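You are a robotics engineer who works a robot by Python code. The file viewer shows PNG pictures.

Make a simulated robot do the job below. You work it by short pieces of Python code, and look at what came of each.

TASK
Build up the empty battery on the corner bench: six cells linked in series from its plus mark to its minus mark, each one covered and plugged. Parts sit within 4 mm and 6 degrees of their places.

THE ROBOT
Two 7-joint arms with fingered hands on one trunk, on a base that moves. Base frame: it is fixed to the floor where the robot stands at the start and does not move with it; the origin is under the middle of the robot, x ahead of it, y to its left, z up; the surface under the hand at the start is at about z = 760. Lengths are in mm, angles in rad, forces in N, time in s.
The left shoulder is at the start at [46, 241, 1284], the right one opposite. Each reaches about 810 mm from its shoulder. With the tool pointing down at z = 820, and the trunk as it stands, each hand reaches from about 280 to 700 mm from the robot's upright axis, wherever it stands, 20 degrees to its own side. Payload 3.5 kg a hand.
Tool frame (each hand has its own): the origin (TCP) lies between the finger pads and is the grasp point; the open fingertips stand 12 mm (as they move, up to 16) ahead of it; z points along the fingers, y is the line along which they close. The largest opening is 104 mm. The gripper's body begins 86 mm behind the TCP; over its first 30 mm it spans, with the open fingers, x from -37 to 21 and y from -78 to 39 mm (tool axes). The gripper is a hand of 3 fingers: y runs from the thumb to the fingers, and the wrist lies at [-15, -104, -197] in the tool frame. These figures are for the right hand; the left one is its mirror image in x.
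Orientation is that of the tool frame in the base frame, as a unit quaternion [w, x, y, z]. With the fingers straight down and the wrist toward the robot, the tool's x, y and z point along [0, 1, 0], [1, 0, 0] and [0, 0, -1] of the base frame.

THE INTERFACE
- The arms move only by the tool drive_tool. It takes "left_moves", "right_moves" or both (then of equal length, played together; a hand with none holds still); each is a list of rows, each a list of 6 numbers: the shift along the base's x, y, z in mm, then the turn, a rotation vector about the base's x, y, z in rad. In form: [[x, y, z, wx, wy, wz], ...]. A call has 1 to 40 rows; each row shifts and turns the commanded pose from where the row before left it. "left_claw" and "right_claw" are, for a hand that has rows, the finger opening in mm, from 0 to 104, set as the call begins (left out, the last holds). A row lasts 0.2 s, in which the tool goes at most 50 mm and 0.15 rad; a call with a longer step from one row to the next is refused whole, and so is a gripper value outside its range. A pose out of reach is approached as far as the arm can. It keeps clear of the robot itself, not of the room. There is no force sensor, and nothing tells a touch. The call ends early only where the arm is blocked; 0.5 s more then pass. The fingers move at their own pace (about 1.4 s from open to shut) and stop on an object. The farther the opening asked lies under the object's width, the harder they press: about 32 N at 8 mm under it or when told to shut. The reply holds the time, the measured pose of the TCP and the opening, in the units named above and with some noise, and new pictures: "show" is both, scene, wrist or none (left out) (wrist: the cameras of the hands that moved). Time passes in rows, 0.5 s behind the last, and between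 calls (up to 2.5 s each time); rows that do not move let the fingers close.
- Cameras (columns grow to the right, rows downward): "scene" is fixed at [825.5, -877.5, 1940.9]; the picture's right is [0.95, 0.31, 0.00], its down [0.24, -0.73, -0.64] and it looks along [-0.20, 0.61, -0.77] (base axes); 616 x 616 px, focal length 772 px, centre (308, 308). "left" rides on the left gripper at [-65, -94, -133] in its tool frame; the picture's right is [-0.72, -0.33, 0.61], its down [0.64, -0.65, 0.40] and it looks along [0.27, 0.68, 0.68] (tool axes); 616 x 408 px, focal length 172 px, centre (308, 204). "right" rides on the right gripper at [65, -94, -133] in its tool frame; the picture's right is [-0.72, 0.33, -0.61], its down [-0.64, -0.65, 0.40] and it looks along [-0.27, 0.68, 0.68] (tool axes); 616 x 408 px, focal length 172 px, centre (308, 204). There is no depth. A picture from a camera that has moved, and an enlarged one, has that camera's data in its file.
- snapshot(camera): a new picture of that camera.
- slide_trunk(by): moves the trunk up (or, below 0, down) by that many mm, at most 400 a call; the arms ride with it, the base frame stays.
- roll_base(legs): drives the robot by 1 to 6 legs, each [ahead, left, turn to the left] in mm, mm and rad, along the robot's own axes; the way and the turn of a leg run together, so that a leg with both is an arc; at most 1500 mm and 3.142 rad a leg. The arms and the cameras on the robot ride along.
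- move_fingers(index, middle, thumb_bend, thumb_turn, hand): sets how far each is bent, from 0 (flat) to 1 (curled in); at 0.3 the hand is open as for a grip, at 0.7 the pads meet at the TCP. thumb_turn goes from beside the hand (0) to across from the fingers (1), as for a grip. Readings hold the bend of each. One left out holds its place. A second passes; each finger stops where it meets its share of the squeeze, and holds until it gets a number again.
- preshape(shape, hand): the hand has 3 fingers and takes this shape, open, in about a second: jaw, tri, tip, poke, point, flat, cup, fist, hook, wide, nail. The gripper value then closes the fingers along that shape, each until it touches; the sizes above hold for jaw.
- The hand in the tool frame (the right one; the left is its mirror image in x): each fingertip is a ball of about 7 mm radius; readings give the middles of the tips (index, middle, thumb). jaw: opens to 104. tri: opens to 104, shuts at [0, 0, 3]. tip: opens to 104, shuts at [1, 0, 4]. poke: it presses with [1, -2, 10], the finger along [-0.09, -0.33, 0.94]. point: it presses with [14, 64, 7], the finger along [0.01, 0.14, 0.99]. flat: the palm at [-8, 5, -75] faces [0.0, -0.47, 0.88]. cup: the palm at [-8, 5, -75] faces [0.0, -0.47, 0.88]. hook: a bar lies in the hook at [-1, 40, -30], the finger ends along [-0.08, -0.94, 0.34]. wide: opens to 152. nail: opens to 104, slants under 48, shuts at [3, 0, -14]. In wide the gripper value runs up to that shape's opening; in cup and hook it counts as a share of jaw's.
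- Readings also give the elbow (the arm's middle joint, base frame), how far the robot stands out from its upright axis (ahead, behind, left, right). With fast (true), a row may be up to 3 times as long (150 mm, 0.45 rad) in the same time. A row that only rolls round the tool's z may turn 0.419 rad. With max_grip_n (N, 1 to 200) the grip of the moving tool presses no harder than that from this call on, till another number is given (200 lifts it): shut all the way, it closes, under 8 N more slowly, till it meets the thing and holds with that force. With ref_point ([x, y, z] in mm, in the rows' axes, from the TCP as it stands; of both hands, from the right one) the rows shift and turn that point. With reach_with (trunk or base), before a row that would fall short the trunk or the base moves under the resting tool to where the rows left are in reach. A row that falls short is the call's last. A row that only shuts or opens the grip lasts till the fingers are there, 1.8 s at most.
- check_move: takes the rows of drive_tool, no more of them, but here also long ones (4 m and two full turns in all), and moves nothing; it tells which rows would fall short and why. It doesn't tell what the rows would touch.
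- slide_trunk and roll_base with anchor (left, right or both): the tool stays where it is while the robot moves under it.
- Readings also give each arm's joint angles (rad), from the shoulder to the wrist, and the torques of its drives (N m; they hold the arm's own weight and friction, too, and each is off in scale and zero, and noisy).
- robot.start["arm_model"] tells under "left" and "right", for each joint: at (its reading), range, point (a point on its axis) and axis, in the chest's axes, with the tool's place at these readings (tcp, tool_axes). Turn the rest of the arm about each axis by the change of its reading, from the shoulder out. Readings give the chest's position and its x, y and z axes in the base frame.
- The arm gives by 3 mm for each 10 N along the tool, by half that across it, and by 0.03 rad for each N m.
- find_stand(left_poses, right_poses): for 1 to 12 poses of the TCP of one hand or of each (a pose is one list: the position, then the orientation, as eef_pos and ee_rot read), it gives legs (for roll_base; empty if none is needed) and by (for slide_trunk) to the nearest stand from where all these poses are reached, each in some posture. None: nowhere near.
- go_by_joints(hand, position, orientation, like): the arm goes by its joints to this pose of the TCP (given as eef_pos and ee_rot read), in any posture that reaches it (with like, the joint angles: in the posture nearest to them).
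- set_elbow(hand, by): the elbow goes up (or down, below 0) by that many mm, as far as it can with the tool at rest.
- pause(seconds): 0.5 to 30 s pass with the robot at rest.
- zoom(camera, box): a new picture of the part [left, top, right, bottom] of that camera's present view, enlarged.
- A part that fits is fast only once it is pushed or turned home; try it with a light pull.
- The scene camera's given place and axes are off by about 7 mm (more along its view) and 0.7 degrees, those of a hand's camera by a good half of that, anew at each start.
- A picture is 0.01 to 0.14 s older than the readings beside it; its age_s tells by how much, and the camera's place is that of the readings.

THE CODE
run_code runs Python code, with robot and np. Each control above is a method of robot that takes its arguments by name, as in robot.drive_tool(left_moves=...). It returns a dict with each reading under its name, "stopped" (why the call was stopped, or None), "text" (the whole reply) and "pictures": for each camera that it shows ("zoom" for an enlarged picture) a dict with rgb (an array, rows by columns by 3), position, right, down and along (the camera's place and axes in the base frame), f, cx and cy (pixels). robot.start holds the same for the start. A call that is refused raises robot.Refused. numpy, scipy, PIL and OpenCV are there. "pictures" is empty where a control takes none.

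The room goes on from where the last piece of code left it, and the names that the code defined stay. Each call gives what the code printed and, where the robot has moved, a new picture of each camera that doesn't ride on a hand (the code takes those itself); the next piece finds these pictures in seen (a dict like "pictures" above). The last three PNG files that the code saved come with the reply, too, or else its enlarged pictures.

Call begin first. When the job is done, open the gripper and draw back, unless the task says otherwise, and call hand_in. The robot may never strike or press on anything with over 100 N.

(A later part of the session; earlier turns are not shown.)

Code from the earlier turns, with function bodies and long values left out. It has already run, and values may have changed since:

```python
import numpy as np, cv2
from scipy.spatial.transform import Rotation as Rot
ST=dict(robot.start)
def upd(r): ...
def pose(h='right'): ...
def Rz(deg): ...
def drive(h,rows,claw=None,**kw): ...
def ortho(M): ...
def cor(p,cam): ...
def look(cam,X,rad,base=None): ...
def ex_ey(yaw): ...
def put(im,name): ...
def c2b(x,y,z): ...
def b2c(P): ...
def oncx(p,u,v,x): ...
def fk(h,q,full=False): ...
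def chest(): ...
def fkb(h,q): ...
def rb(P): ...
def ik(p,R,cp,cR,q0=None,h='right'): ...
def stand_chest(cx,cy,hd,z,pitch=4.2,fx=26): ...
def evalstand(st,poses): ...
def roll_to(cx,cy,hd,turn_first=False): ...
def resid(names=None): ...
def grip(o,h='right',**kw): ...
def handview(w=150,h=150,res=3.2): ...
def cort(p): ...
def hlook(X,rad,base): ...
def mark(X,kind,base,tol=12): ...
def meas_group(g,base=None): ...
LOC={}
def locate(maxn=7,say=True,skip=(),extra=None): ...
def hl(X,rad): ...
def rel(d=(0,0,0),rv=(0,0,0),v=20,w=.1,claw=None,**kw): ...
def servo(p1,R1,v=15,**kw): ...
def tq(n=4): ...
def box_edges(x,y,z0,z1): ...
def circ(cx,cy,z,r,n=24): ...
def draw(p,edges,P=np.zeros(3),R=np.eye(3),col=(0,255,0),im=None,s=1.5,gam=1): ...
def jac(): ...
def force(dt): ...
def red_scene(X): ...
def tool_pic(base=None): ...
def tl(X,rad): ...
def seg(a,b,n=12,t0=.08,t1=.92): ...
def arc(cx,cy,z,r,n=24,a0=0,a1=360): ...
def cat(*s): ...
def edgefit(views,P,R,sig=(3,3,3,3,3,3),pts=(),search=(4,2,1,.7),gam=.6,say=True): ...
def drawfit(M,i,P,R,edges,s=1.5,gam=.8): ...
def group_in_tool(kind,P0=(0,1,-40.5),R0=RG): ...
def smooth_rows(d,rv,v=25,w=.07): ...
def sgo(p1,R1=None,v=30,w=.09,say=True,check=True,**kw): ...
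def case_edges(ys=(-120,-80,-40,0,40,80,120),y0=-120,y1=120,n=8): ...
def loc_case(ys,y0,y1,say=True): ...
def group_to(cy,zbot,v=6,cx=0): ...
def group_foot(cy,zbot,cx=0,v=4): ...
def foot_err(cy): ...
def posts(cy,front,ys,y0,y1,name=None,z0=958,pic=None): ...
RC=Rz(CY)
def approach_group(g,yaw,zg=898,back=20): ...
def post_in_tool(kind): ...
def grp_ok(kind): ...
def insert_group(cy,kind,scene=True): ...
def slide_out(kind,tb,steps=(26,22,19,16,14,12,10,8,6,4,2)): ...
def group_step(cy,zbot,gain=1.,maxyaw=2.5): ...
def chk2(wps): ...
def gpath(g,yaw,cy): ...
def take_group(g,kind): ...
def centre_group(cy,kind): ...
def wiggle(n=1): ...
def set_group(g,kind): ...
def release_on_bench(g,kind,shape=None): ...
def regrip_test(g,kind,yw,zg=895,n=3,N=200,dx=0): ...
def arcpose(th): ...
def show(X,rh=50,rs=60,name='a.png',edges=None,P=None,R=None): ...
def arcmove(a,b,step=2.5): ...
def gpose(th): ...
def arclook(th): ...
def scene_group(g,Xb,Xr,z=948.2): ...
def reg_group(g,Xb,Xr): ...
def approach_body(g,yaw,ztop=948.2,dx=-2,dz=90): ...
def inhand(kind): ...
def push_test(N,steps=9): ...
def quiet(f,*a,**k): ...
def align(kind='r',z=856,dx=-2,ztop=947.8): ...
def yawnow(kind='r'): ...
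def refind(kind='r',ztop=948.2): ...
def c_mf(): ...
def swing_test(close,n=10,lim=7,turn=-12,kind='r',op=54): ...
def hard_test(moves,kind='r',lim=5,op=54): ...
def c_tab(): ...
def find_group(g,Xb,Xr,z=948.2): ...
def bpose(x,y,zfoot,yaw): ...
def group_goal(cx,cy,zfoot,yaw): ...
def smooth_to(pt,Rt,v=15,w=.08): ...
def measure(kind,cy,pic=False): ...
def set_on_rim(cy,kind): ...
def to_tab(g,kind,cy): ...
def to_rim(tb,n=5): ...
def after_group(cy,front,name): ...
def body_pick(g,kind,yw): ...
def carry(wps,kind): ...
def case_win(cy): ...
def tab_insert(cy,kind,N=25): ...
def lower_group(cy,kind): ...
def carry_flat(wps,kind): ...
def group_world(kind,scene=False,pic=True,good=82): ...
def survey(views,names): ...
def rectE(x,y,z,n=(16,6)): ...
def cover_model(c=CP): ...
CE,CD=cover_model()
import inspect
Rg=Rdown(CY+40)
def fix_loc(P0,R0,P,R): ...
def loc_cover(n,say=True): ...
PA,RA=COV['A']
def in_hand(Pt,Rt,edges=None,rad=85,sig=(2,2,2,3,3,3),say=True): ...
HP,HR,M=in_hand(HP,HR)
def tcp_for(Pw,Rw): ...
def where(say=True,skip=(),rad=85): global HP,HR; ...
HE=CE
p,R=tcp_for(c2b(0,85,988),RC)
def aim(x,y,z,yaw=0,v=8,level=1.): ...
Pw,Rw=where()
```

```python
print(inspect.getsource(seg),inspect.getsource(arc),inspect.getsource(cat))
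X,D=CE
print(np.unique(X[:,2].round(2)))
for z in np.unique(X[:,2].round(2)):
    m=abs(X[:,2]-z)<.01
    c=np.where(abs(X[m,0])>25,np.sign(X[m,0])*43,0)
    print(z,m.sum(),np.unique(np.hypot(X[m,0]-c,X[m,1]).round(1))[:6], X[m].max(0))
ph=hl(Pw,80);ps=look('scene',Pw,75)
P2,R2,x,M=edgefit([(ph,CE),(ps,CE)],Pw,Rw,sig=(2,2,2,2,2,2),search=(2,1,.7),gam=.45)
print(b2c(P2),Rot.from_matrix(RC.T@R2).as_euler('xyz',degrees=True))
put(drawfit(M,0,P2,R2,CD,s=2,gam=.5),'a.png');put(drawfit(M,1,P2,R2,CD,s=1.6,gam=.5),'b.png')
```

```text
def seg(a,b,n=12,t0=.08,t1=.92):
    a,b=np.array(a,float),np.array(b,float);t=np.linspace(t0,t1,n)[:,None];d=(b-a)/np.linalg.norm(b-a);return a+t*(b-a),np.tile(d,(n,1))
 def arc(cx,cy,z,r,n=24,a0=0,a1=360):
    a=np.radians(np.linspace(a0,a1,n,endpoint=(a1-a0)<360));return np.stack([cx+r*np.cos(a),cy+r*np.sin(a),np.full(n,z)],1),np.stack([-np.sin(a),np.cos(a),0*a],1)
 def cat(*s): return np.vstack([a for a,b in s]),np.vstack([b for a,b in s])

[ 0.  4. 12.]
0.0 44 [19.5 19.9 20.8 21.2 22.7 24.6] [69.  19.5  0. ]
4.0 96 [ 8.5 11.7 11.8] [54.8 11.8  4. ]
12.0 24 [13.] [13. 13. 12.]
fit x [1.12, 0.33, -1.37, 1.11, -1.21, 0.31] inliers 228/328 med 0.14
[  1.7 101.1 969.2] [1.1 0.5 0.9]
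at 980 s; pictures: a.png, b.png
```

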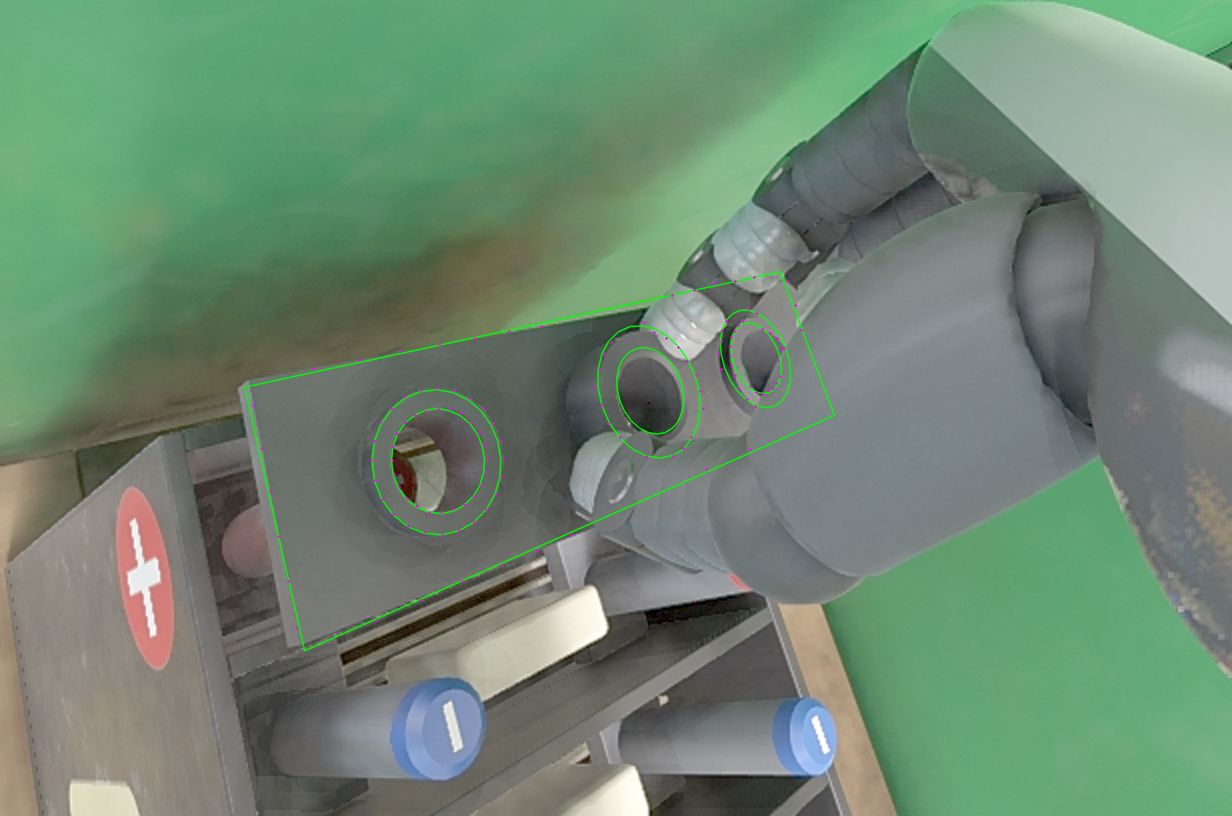

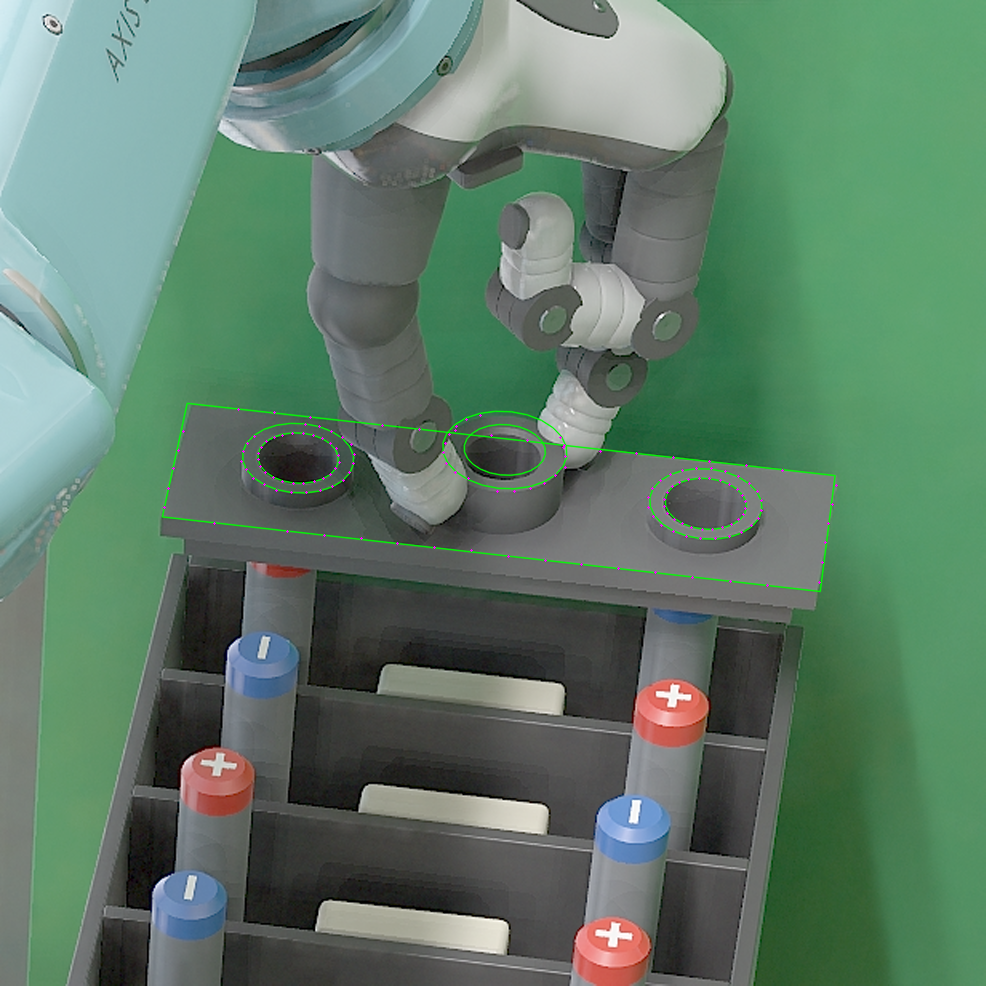

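```python
VIS={}
def where(say=False,skip=(),rad=80,scene=True,sig=(1.5,1.5,1.5,1.5,1.5,1.5),search=(2.5,1.5,1,.7),pre=None):
    global HP,HR
    locate(say=say,skip=skip)
    if pre: pre()
    Pw=LOC['p']+LOC['R']@HP;Rw=LOC['R']@HR
    views=[(hl(Pw,rad),HE)]+([(look('scene',Pw,rad),HE)] if scene else [])
    Pw,Rw,x,M=edgefit(views,Pw,Rw,sig=sig,search=search,gam=.45)
    HP=LOC['R'].T@(Pw-LOC['p']);HR=LOC['R'].T@Rw;VIS.update(M=M,P=Pw,R=Rw)
    print('  held at',np.round(b2c(Pw),2).tolist(),'rpy',Rot.from_matrix(RC.T@Rw).as_euler('xyz',degrees=True).round(2).tolist(),'HP',HP.round(2).tolist(),'n',LOC['n'],'loc-read',(LOC['p']-pose()[0]).round(1))
    return Pw,Rw
def vis(edges=None,name='a.png'):
    M=VIS['M'];e=CD if edges is None else edges
    A=draw(M[0][0],e,VIS['P'],VIS['R'],s=1.4,gam=.6)
    if len(M)>1:
        B=draw(M[1][0],e,VIS['P'],VIS['R'],s=A.shape[0]/616,gam=.6);h=min(len(A),len(B));A=np.hstack([A[:h],B[:h]])
    put(A,name)
HP=LOC['R'].T@(P2-LOC['p']);HR=LOC['R'].T@R2
aim(0.1,100.3,968,v=2)
Pw,Rw=where()
aim(0.1,100.3,958,v=3)
Pw,Rw=where()
vis()
```

```text
fit x [-0.02, -0.32, 0.31, 0.01, -0.47, -0.46] inliers 224/328 med 0.12
  held at [-0.19, 99.82, 968.11] rpy [0.08, -0.57, -0.07] HP [1.61, -2.38, 14.38] n 6 loc-read [-1.2 -0.5  0.2]
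fit x [0.06, -0.55, 0.29, 1.84, 0.14, 0.45] inliers 253/328 med 0.12
  held at [0.16, 99.26, 957.88] rpy [1.78, 0.09, 0.45] HP [1.14, -2.68, 14.1] n 7 loc-read [-0.4 -1.2  0.6]
at 982 s; pictures: scene, a.png
```

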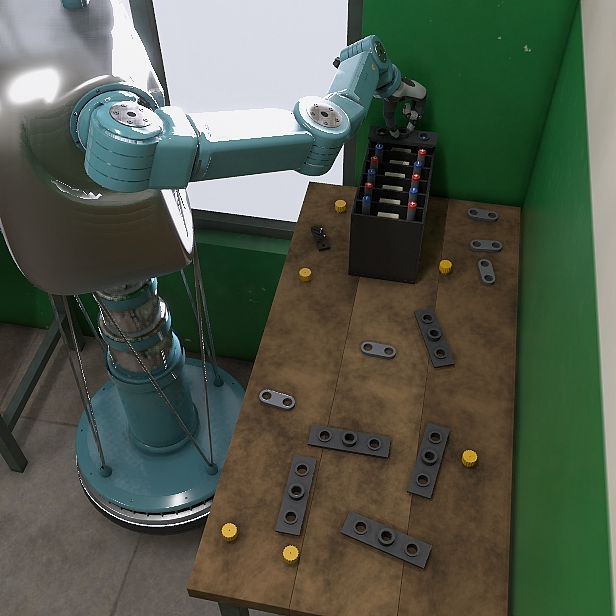

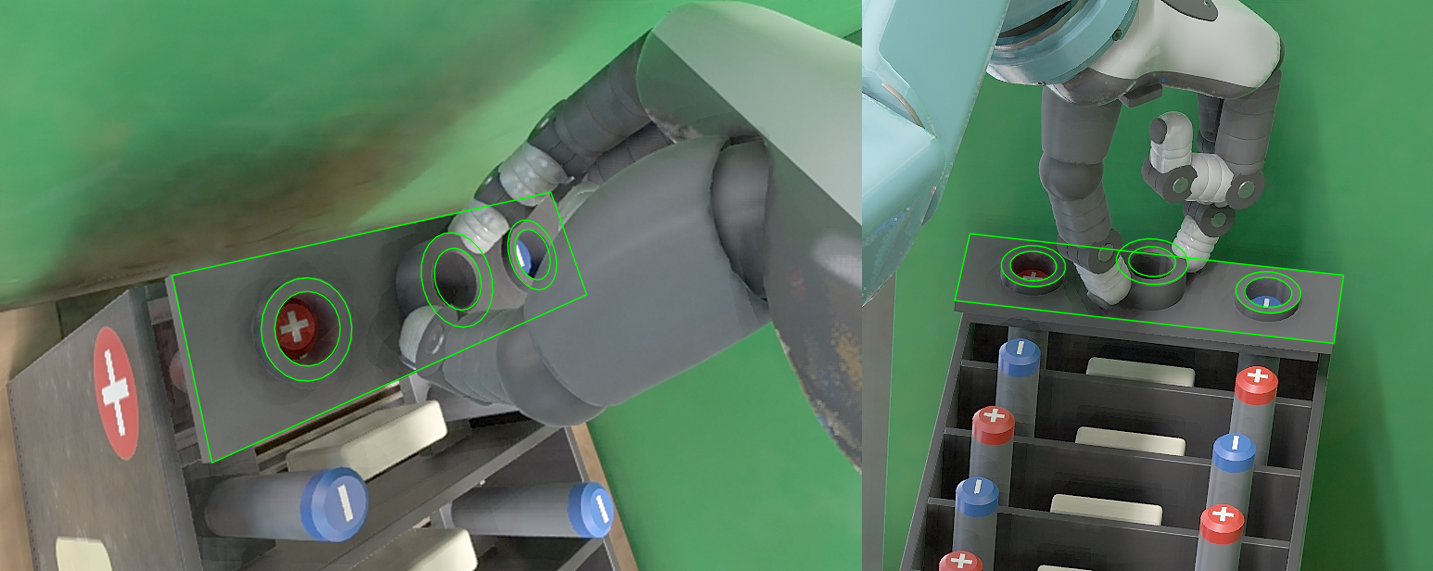

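```python
def aim(x,y,z,yaw=0,v=8,k=1.):
    Rc=LOC['R']@HR;rv=Rot.from_matrix(RC@Rz(yaw)@Rc.T).as_rotvec();rv[:2]*=k
    Rw=Rot.from_rotvec(rv).as_matrix()@Rc
    p,R=tcp_for(c2b(x,y,z),Rw)
    return smooth_to(p,R,v=v,w=.03)
aim(0.1,100.2,941.5,v=4,k=.5)
Pw,Rw=where(skip=('C1',))
aim(0.1,100.2,940.5,v=2,k=.3)
Pw,Rw=where(skip=('C1',))
t0=tq(2)
aim(0.1,100.1,934.5,v=1.5,k=0)
Pw,Rw=where(skip=('C1',))
print(force(tq(2)-t0))
vis()
```

```text
fit x [0.2, -0.32, 0.13, -1.81, 0.44, -1.22] inliers 221/328 med 0.13
  held at [0.12, 100.55, 942.15] rpy [-0.45, 0.54, -1.18] HP [0.76, -2.74, 14.0] n 5 loc-read [ 0.6 -2.   0.9]
fit x [-0.14, 0.07, 0.29, -0.19, 0.11, -0.74] inliers 228/328 med 0.11
  held at [0.01, 100.4, 940.62] rpy [-0.71, 0.64, -1.14] HP [0.89, -2.79, 13.7] n 5 loc-read [ 0.5 -0.9  0.2]
fit x [-0.0, -0.22, 0.44, 0.89, -0.55, -1.15] inliers 220/328 med 0.11
  held at [0.07, 100.3, 940.28] rpy [0.43, -0.03, -1.17] HP [0.7, -2.93, 13.26] n 5 loc-read [-0.3 -1.5 -0.7]
[ 0.  -0.2  8.1]
at 988 s; pictures: scene, a.png
```

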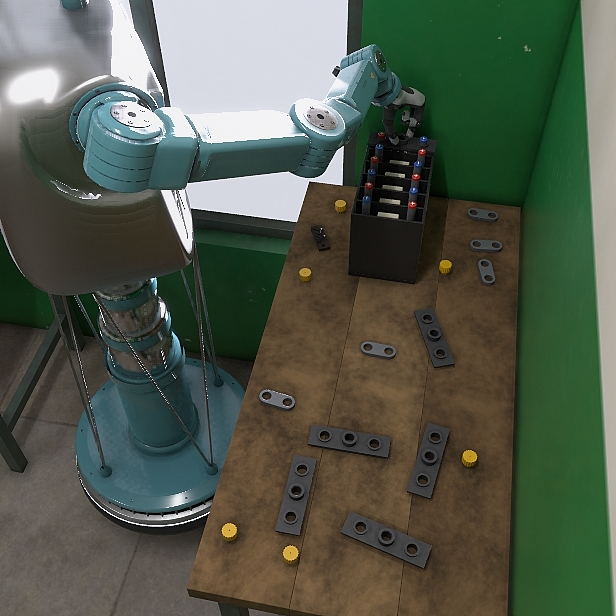

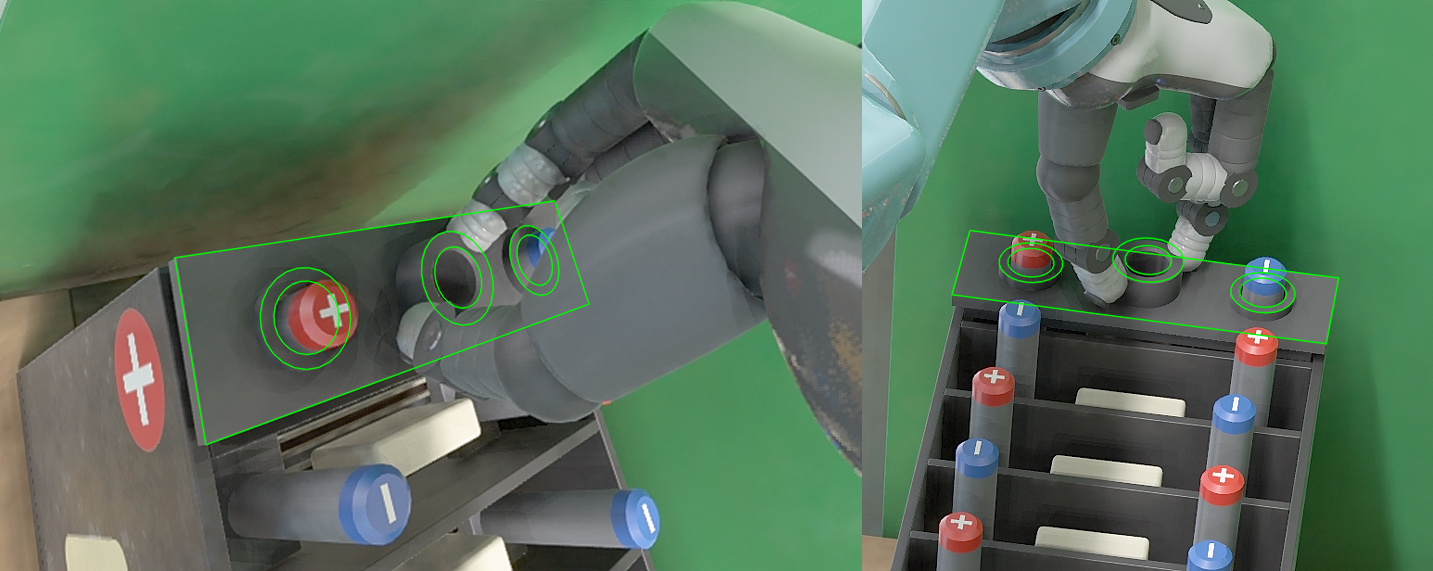

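```python
rel((0,0,8),v=2)
Pw,Rw=where(skip=('C1',))
print(force(tq(2)-t0))
aim(0.1,100.1,942.5,v=2,k=0)
Pw,Rw=where(skip=('C1',))
vis()
```

```text
fit x [-0.05, -0.03, -0.46, -0.29, -0.05, 0.98] inliers 218/328 med 0.13
  held at [0.12, 99.35, 942.41] rpy [-0.04, -0.08, -0.23] HP [0.73, -2.99, 13.72] n 5 loc-read [-0.2 -2.3  1.3]
[ 0.3  0.4 -0.9]
fit x [0.11, -0.06, 0.03, -0.51, -0.38, -0.19] inliers 211/328 med 0.10
  held at [-0.25, 100.46, 942.17] rpy [-0.64, -0.46, 0.19] HP [0.61, -2.95, 13.7] n 5 loc-read [ 1.9 -1.9 -0.5]
at 991 s; pictures: scene, a.png
```

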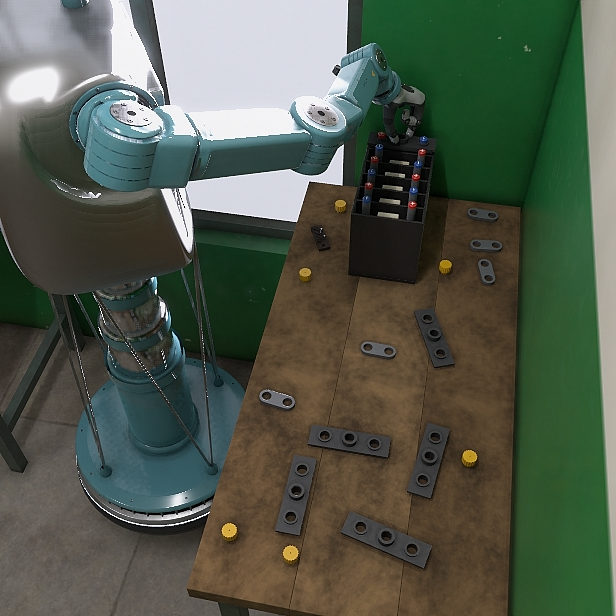

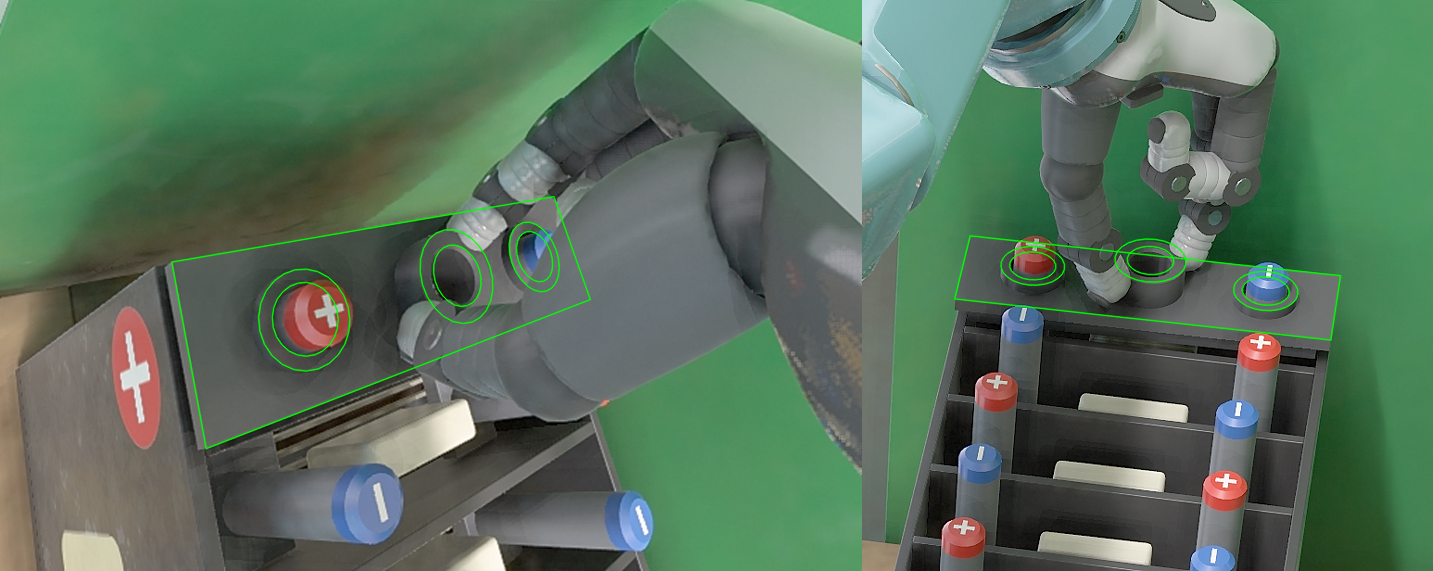

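```python
aim(0.0,99.9,941.2,v=1,k=.3)
Pw,Rw=where(skip=('C1',))
aim(0.0,99.9,936,v=1.5,k=0)
Pw,Rw=where(skip=('C1',))
print(force(tq(2)-t0))
vis()
```

```text
fit x [0.04, -0.02, -0.05, -0.1, -0.18, 0.4] inliers 208/328 med 0.10
  held at [-0.07, 99.47, 940.9] rpy [-0.72, -0.6, 0.56] HP [0.57, -2.93, 13.75] n 5 loc-read [ 0.5 -2.3 -0.3]
fit x [-0.22, -0.2, 0.44, 0.62, 0.46, 1.54] inliers 227/328 med 0.13
  held at [0.19, 100.29, 940.24] rpy [0.11, -0.24, 1.52] HP [0.55, -3.21, 13.3] n 5 loc-read [ 0.4 -1.8  0.4]
[ 0.  -0.5  4.8]
at 994 s; pictures: scene, a.png
```

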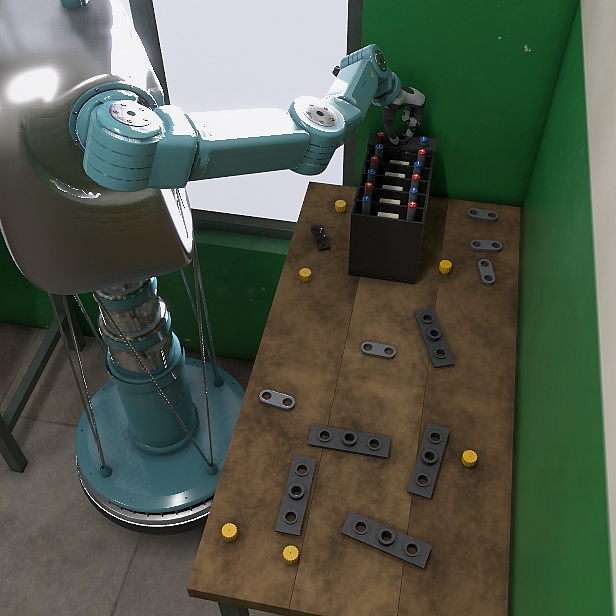

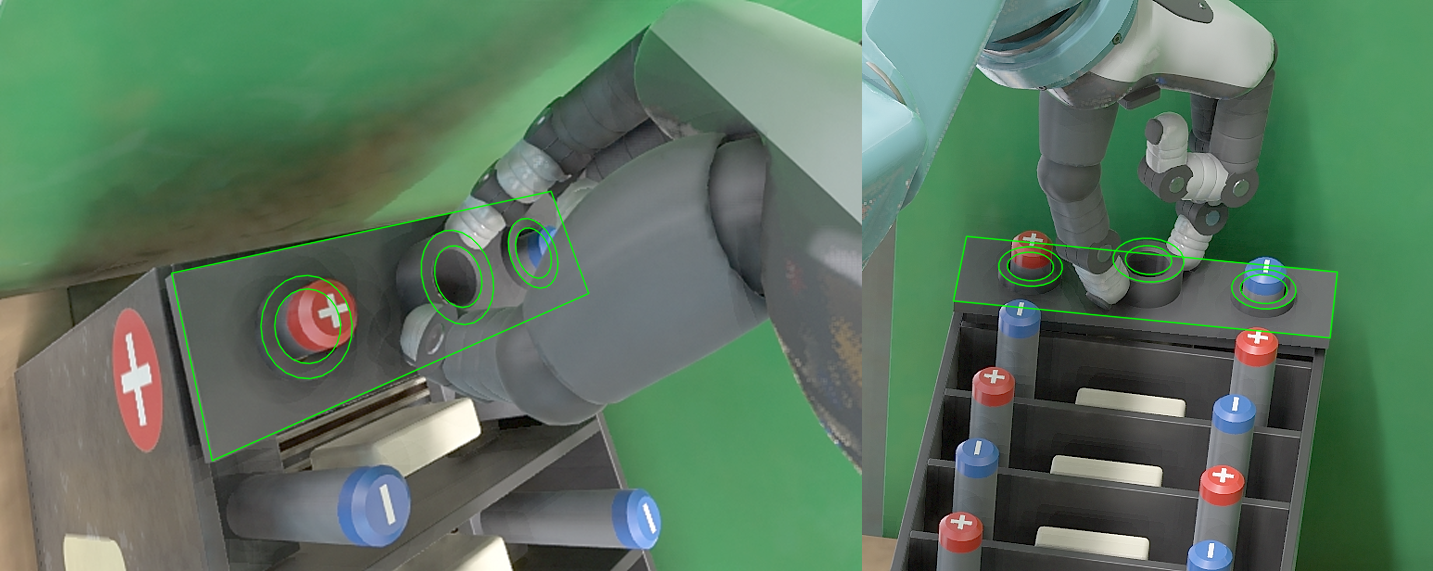

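```python
a=look('scene',c2b(-50,85,932),30);b=look('scene',c2b(50,85,932),30)
g=lambda p,gam=.45:(255*(p['rgb']/255.)**gam).astype(np.uint8)
put(np.hstack([g(a),g(b)]),'a.png')
c=hl(c2b(-66,100,932),30)
put(cv2.resize(g(c),None,fx=2,fy=2),'b.png')
print(ST['right_fingertips'],ST['right_bend'])
```

```text
[[0.6, 14.2, 4.5], [-8.8, -2.3, -58.7], [0.1, -20.5, 1.7]] [0.63, 1.0, 0.59, 1.0]
at 994 s; pictures: a.png, b.png
```

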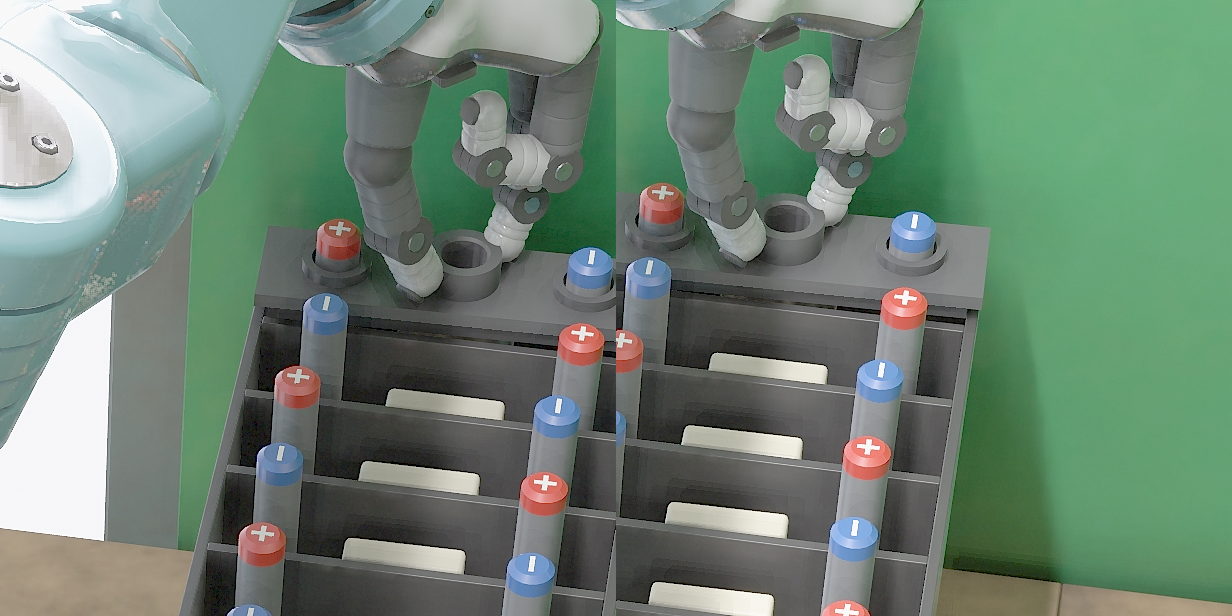

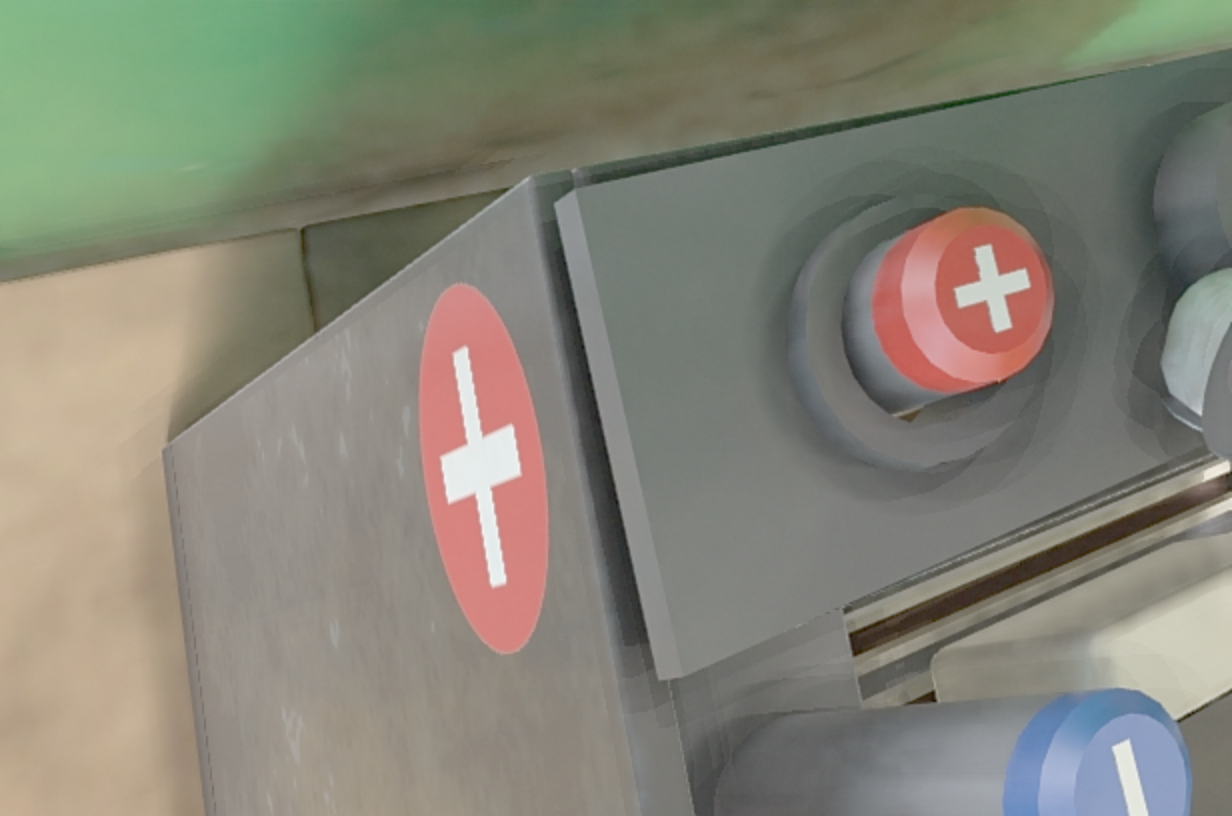

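```python
rel((0,0,5),v=2)
for i in range(5):
    Pw,Rw=where(skip=('C1',));print('   ',ST['right_fingertips'][0],ST['right_fingertips'][2])
    upd(robot.pause(seconds=.5))
vis()
```

```text
fit x [-0.13, 0.31, -0.48, -0.71, 1.36, -1.43] inliers 206/328 med 0.13
  held at [0.39, 100.12, 940.92] rpy [-0.79, 1.28, 0.06] HP [0.9, -3.12, 13.76] n 5 loc-read [ 0.1 -2.8  0.7]
    [1.3, 14.9, 4.9] [0.1, -20.5, 1.7]
fit x [0.13, -0.02, -0.18, -0.73, -0.45, -0.08] inliers 216/328 med 0.11
  held at [0.69, 100.04, 940.93] rpy [-1.52, 0.82, -0.01] HP [0.8, -3.05, 13.95] n 5 loc-read [ 0.2 -2.8  0.7]
    [1.3, 14.9, 4.9] [0.1, -20.5, 1.7]
fit x [-0.01, 0.03, 0.0, 0.03, 0.06, 0.02] inliers 218/328 med 0.11
  held at [0.65, 100.1, 940.91] rpy [-1.49, 0.88, 0.02] HP [0.83, -3.04, 13.94] n 5 loc-read [ 0.1 -2.8  0.6]
    [1.3, 14.9, 4.9] [0.1, -20.5, 1.7]
fit x [0.07, -0.03, -0.02, 0.03, -0.01, -0.02] inliers 215/328 med 0.11
  held at [0.64, 100.12, 940.89] rpy [-1.46, 0.87, -0.0] HP [0.76, -3.01, 13.97] n 5 loc-read [ 0.  -2.8  0.7]
    [1.3, 14.9, 4.9] [0.1, -20.5, 1.7]
fit x [-0.31, 0.25, -0.11, 1.15, -0.09, -1.39] inliers 235/328 med 0.11
  held at [0.28, 100.4, 940.86] rpy [-0.32, 0.76, -1.38] HP [1.16, -3.08, 14.07] n 5 loc-read [ 0.1 -2.8  0.7]
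    [-0.1, 14.3, 5.5] [0.6, -21.1, 2.9]
at 998 s; pictures: scene, a.png
```

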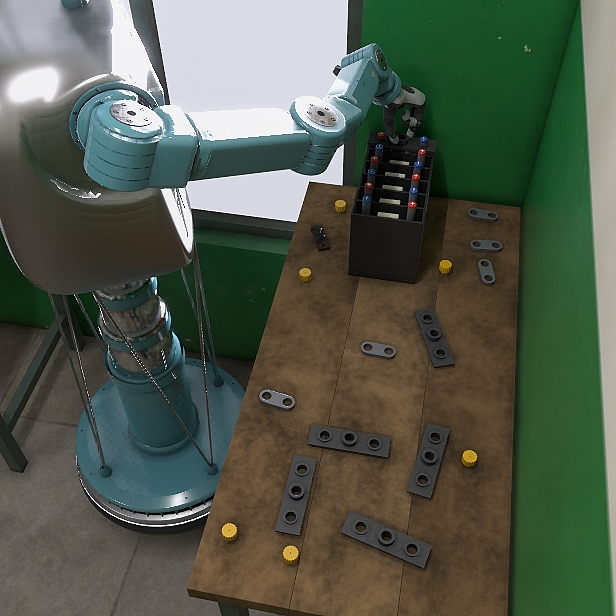

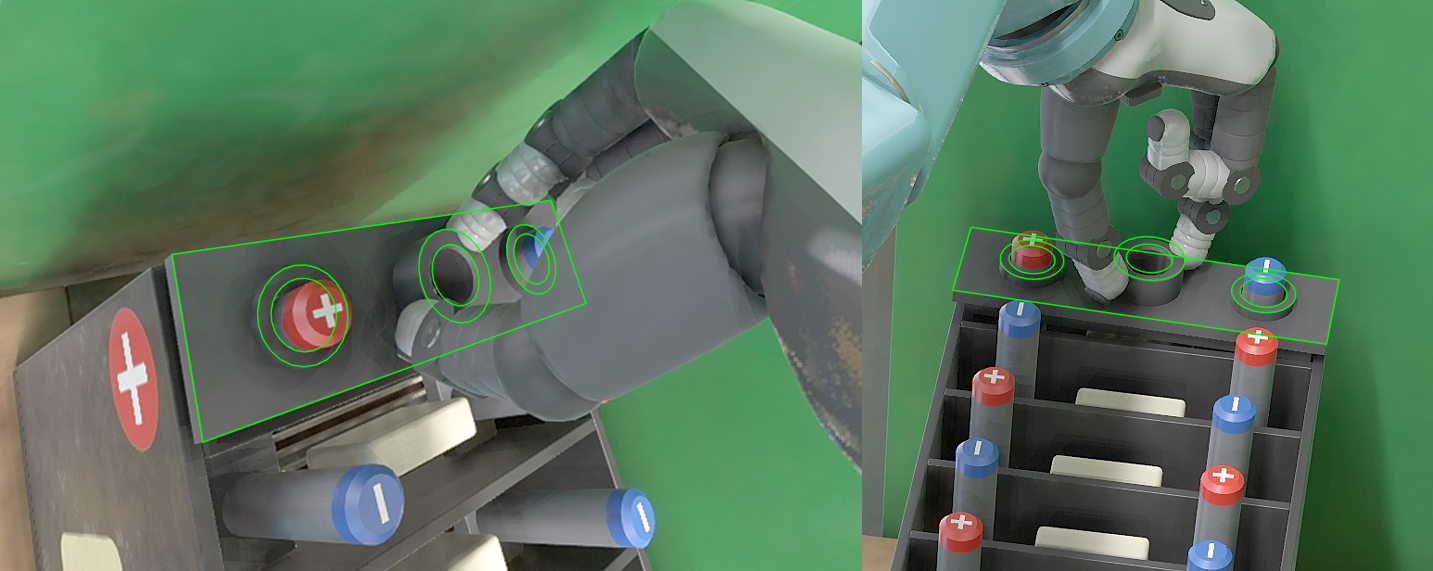

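```python
def settle(x,y,n=6,zin=939.3,z1=938.8,skip=()):
    load=0
    for i in range(n):
        Pw,Rw=where(skip=skip);c=b2c(Pw);yaw=Rot.from_matrix(RC.T@Rw).as_euler('xyz',degrees=True)[2]
        if c[2]<zin: return True
        if c[2]>940.6: load=0
        d=RC@np.array([x-c[0],y-c[1],0]);dz=min(0,z1-c[2]+load);load-=dz
        if c[2]>940.6: load-=c[2]-940.25
        rv=[0,0,-np.radians(yaw)]
        drive('right',[[float(d[0]),float(d[1]),0.,0.,0.,float(rv[2])],[0,0,0,0,0,0],[0,0,float(dz),0,0,0]])
    return False
print(settle(0.1,100.0,skip=('C1',)))
vis()
```

```text
fit x [-0.08, -0.03, 0.08, 0.08, 0.04, -0.0] inliers 230/328 med 0.10
  held at [0.25, 100.33, 940.9] rpy [-0.24, 0.8, -1.38] HP [1.19, -3.15, 13.98] n 5 loc-read [ 0.1 -2.9  0.8]
fit x [-0.11, 0.05, 0.37, -0.01, -0.41, -0.88] inliers 217/328 med 0.12
  held at [0.39, 100.31, 940.41] rpy [-0.2, 0.31, -1.23] HP [1.28, -3.19, 13.6] n 5 loc-read [-0.3 -1.9  0.4]
fit x [0.43, 0.07, -0.05, 0.41, -0.24, -1.25] inliers 215/328 med 0.11
  held at [0.34, 100.34, 940.25] rpy [0.27, 0.02, -1.21] HP [1.03, -2.83, 13.68] n 5 loc-read [-0.3 -1.8  0.4]
fit x [0.01, -0.06, -0.31, 1.04, 1.41, 0.6] inliers 219/328 med 0.11
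  held at [-0.56, 99.74, 938.68] rpy [1.24, 1.41, 0.86] HP [1.0, -2.87, 13.99] n 5 loc-read [ 0.5 -2.4 -0.8]
True
at 1000 s; pictures: scene, a.png
```

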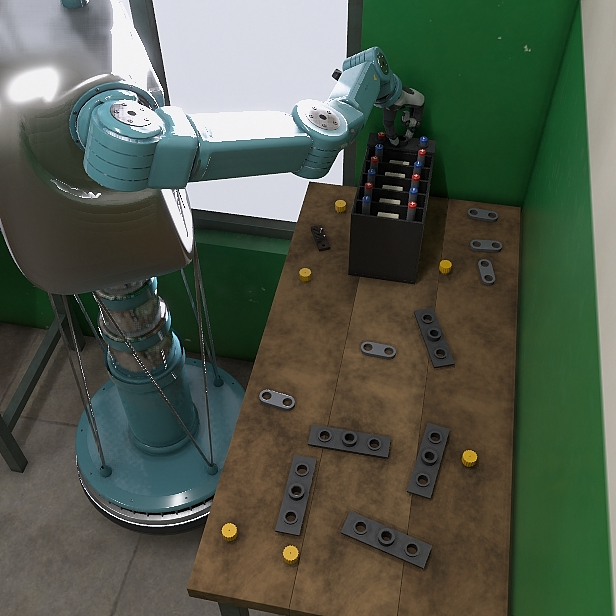

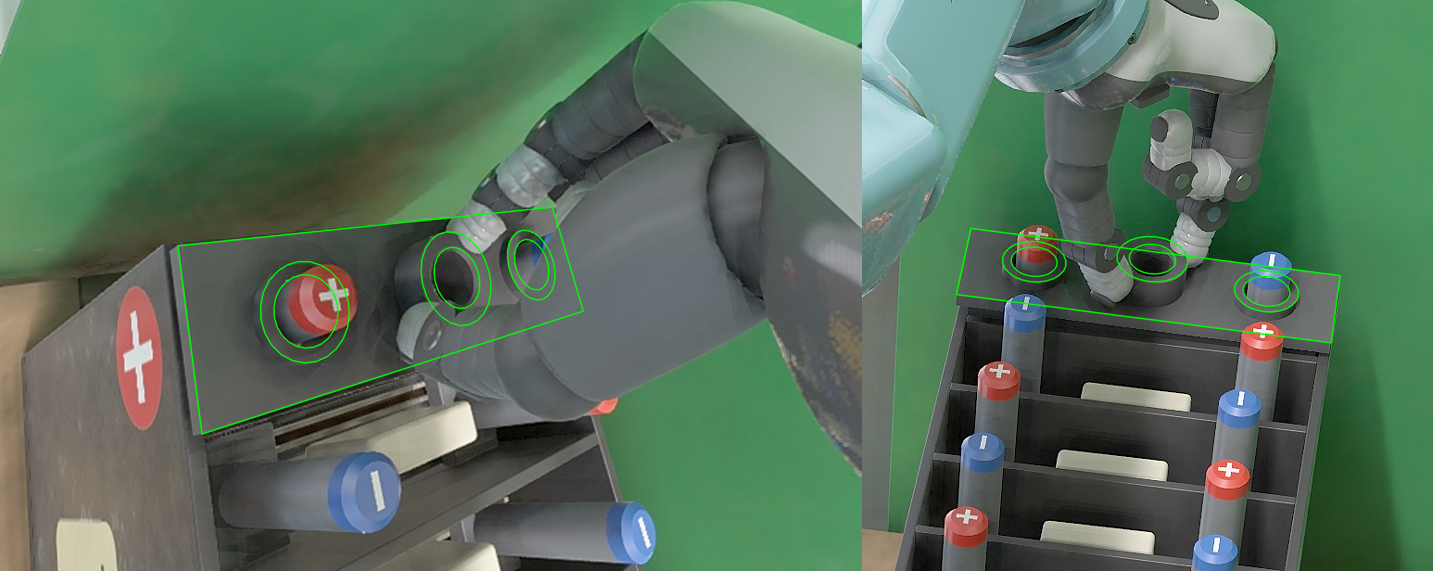

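```python
def nudge(dx=0,dy=0,dz=0,dyaw=0,n=2,skip=(),rx=0,ry=0):
    d=RC@np.array([dx,dy,dz],float)/n;rv=RC@np.radians([rx,ry,dyaw])/n
    drive('right',[[float(a) for a in np.r_[d,rv]]]*n)
    return where(skip=skip)
S=('C1',)
nudge(.6,.2,0,-1.2,skip=S)
nudge(0,0,-2,0,skip=S)
print(force(tq(2)-t0))
vis()
```

```text
fit x [0.03, -0.1, -0.24, -0.45, -0.38, 1.21] inliers 214/328 med 0.16
  held at [0.51, 99.96, 939.19] rpy [0.91, 1.03, 0.7] HP [0.93, -2.93, 14.23] n 5 loc-read [-0.2 -2.2 -0.7]
fit x [-0.22, 0.18, 0.02, 0.77, 1.08, -0.04] inliers 220/328 med 0.14
  held at [0.67, 99.82, 937.22] rpy [1.62, 2.13, 0.68] HP [1.21, -2.96, 14.19] n 5 loc-read [-0.4 -2.5  0.2]
[-0.1  0.5 -1.1]
at 1003 s; pictures: scene, a.png
```

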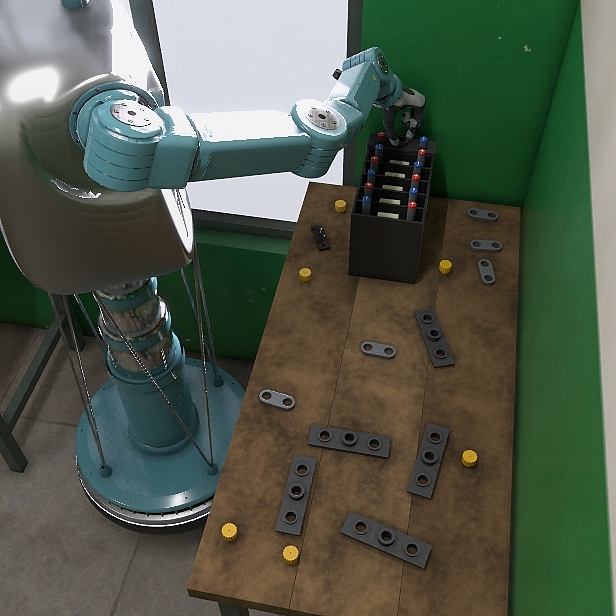

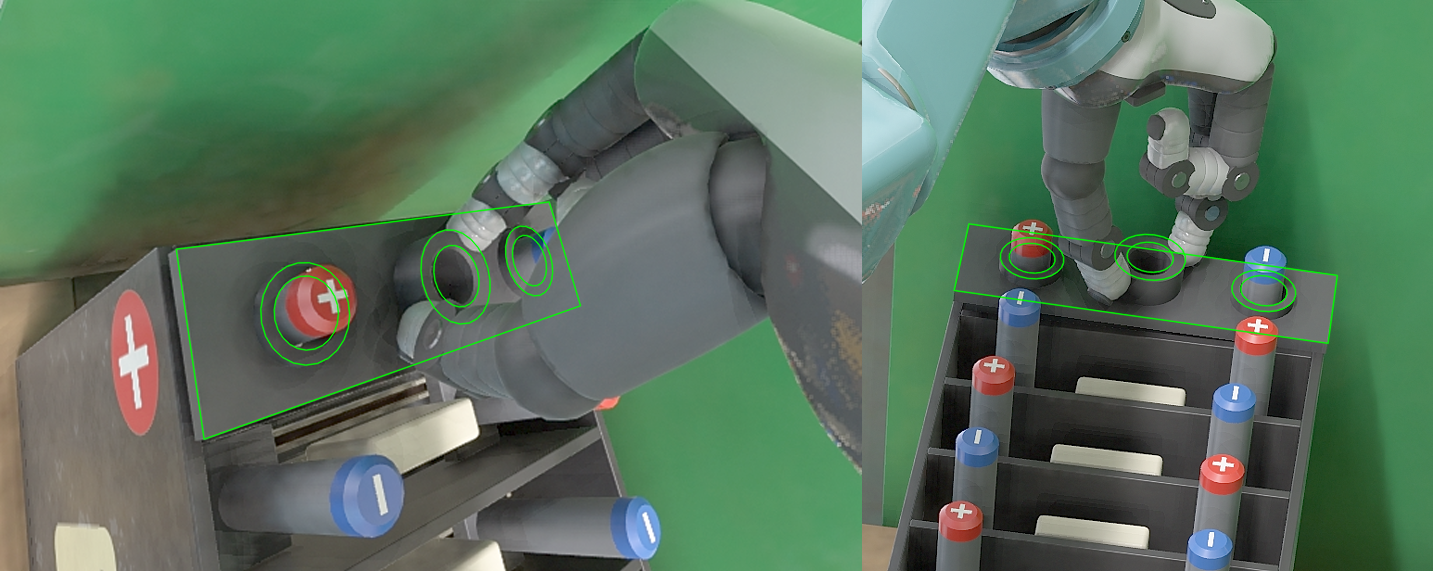

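```python
nudge(0,.8,0,-1.0,skip=S)
vis()
```

```text
fit x [0.38, -0.35, -0.19, -0.18, -1.82, 0.31] inliers 181/328 med 0.20
  held at [0.47, 100.57, 936.55] rpy [1.5, 0.31, 0.16] HP [0.72, -2.94, 14.44] n 5 loc-read [-0.5 -1.4  0.5]
at 1003 s; pictures: scene, a.png
```

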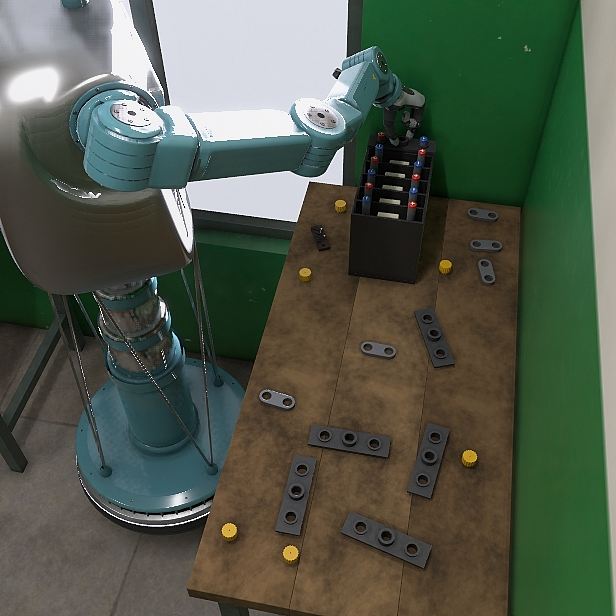

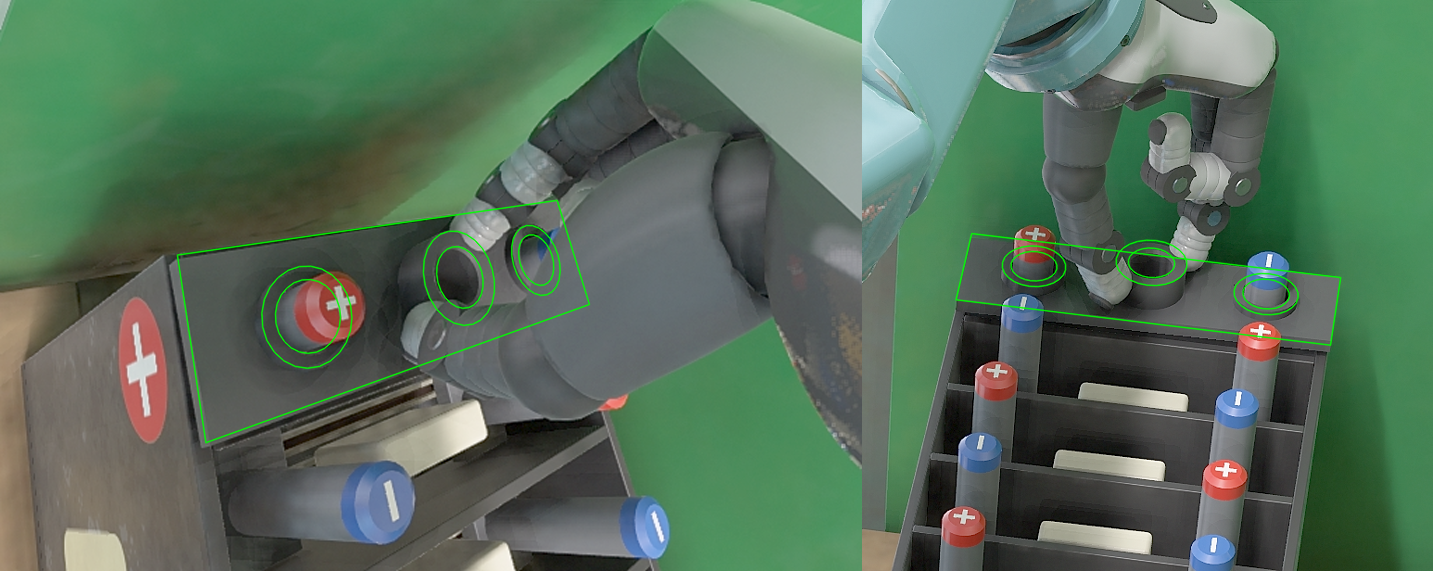

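```python
nudge(-.2,-.4,-3,0,n=3,skip=S)
print(force(tq(2)-t0))
nudge(0,0,-3,0,n=3,skip=S)
print(force(tq(2)-t0))
vis()
```

```text
fit x [0.01, -0.08, 0.42, -1.05, -0.26, 0.27] inliers 211/328 med 0.12
  held at [0.65, 99.74, 934.35] rpy [0.47, 0.03, 0.42] HP [0.61, -2.98, 14.02] n 5 loc-read [-0.8 -1.3  0.2]
[-0.   0.2 -0. ]
fit x [-0.03, -0.09, 0.34, -0.27, 0.0, -0.02] inliers 208/328 med 0.14
  held at [0.63, 99.81, 934.26] rpy [0.27, -0.02, 0.41] HP [0.55, -3.06, 13.69] n 4 loc-read [-0.8 -1.3  0.1]
[-0.1 -1.   3.8]
at 1007 s; pictures: scene, a.png
```

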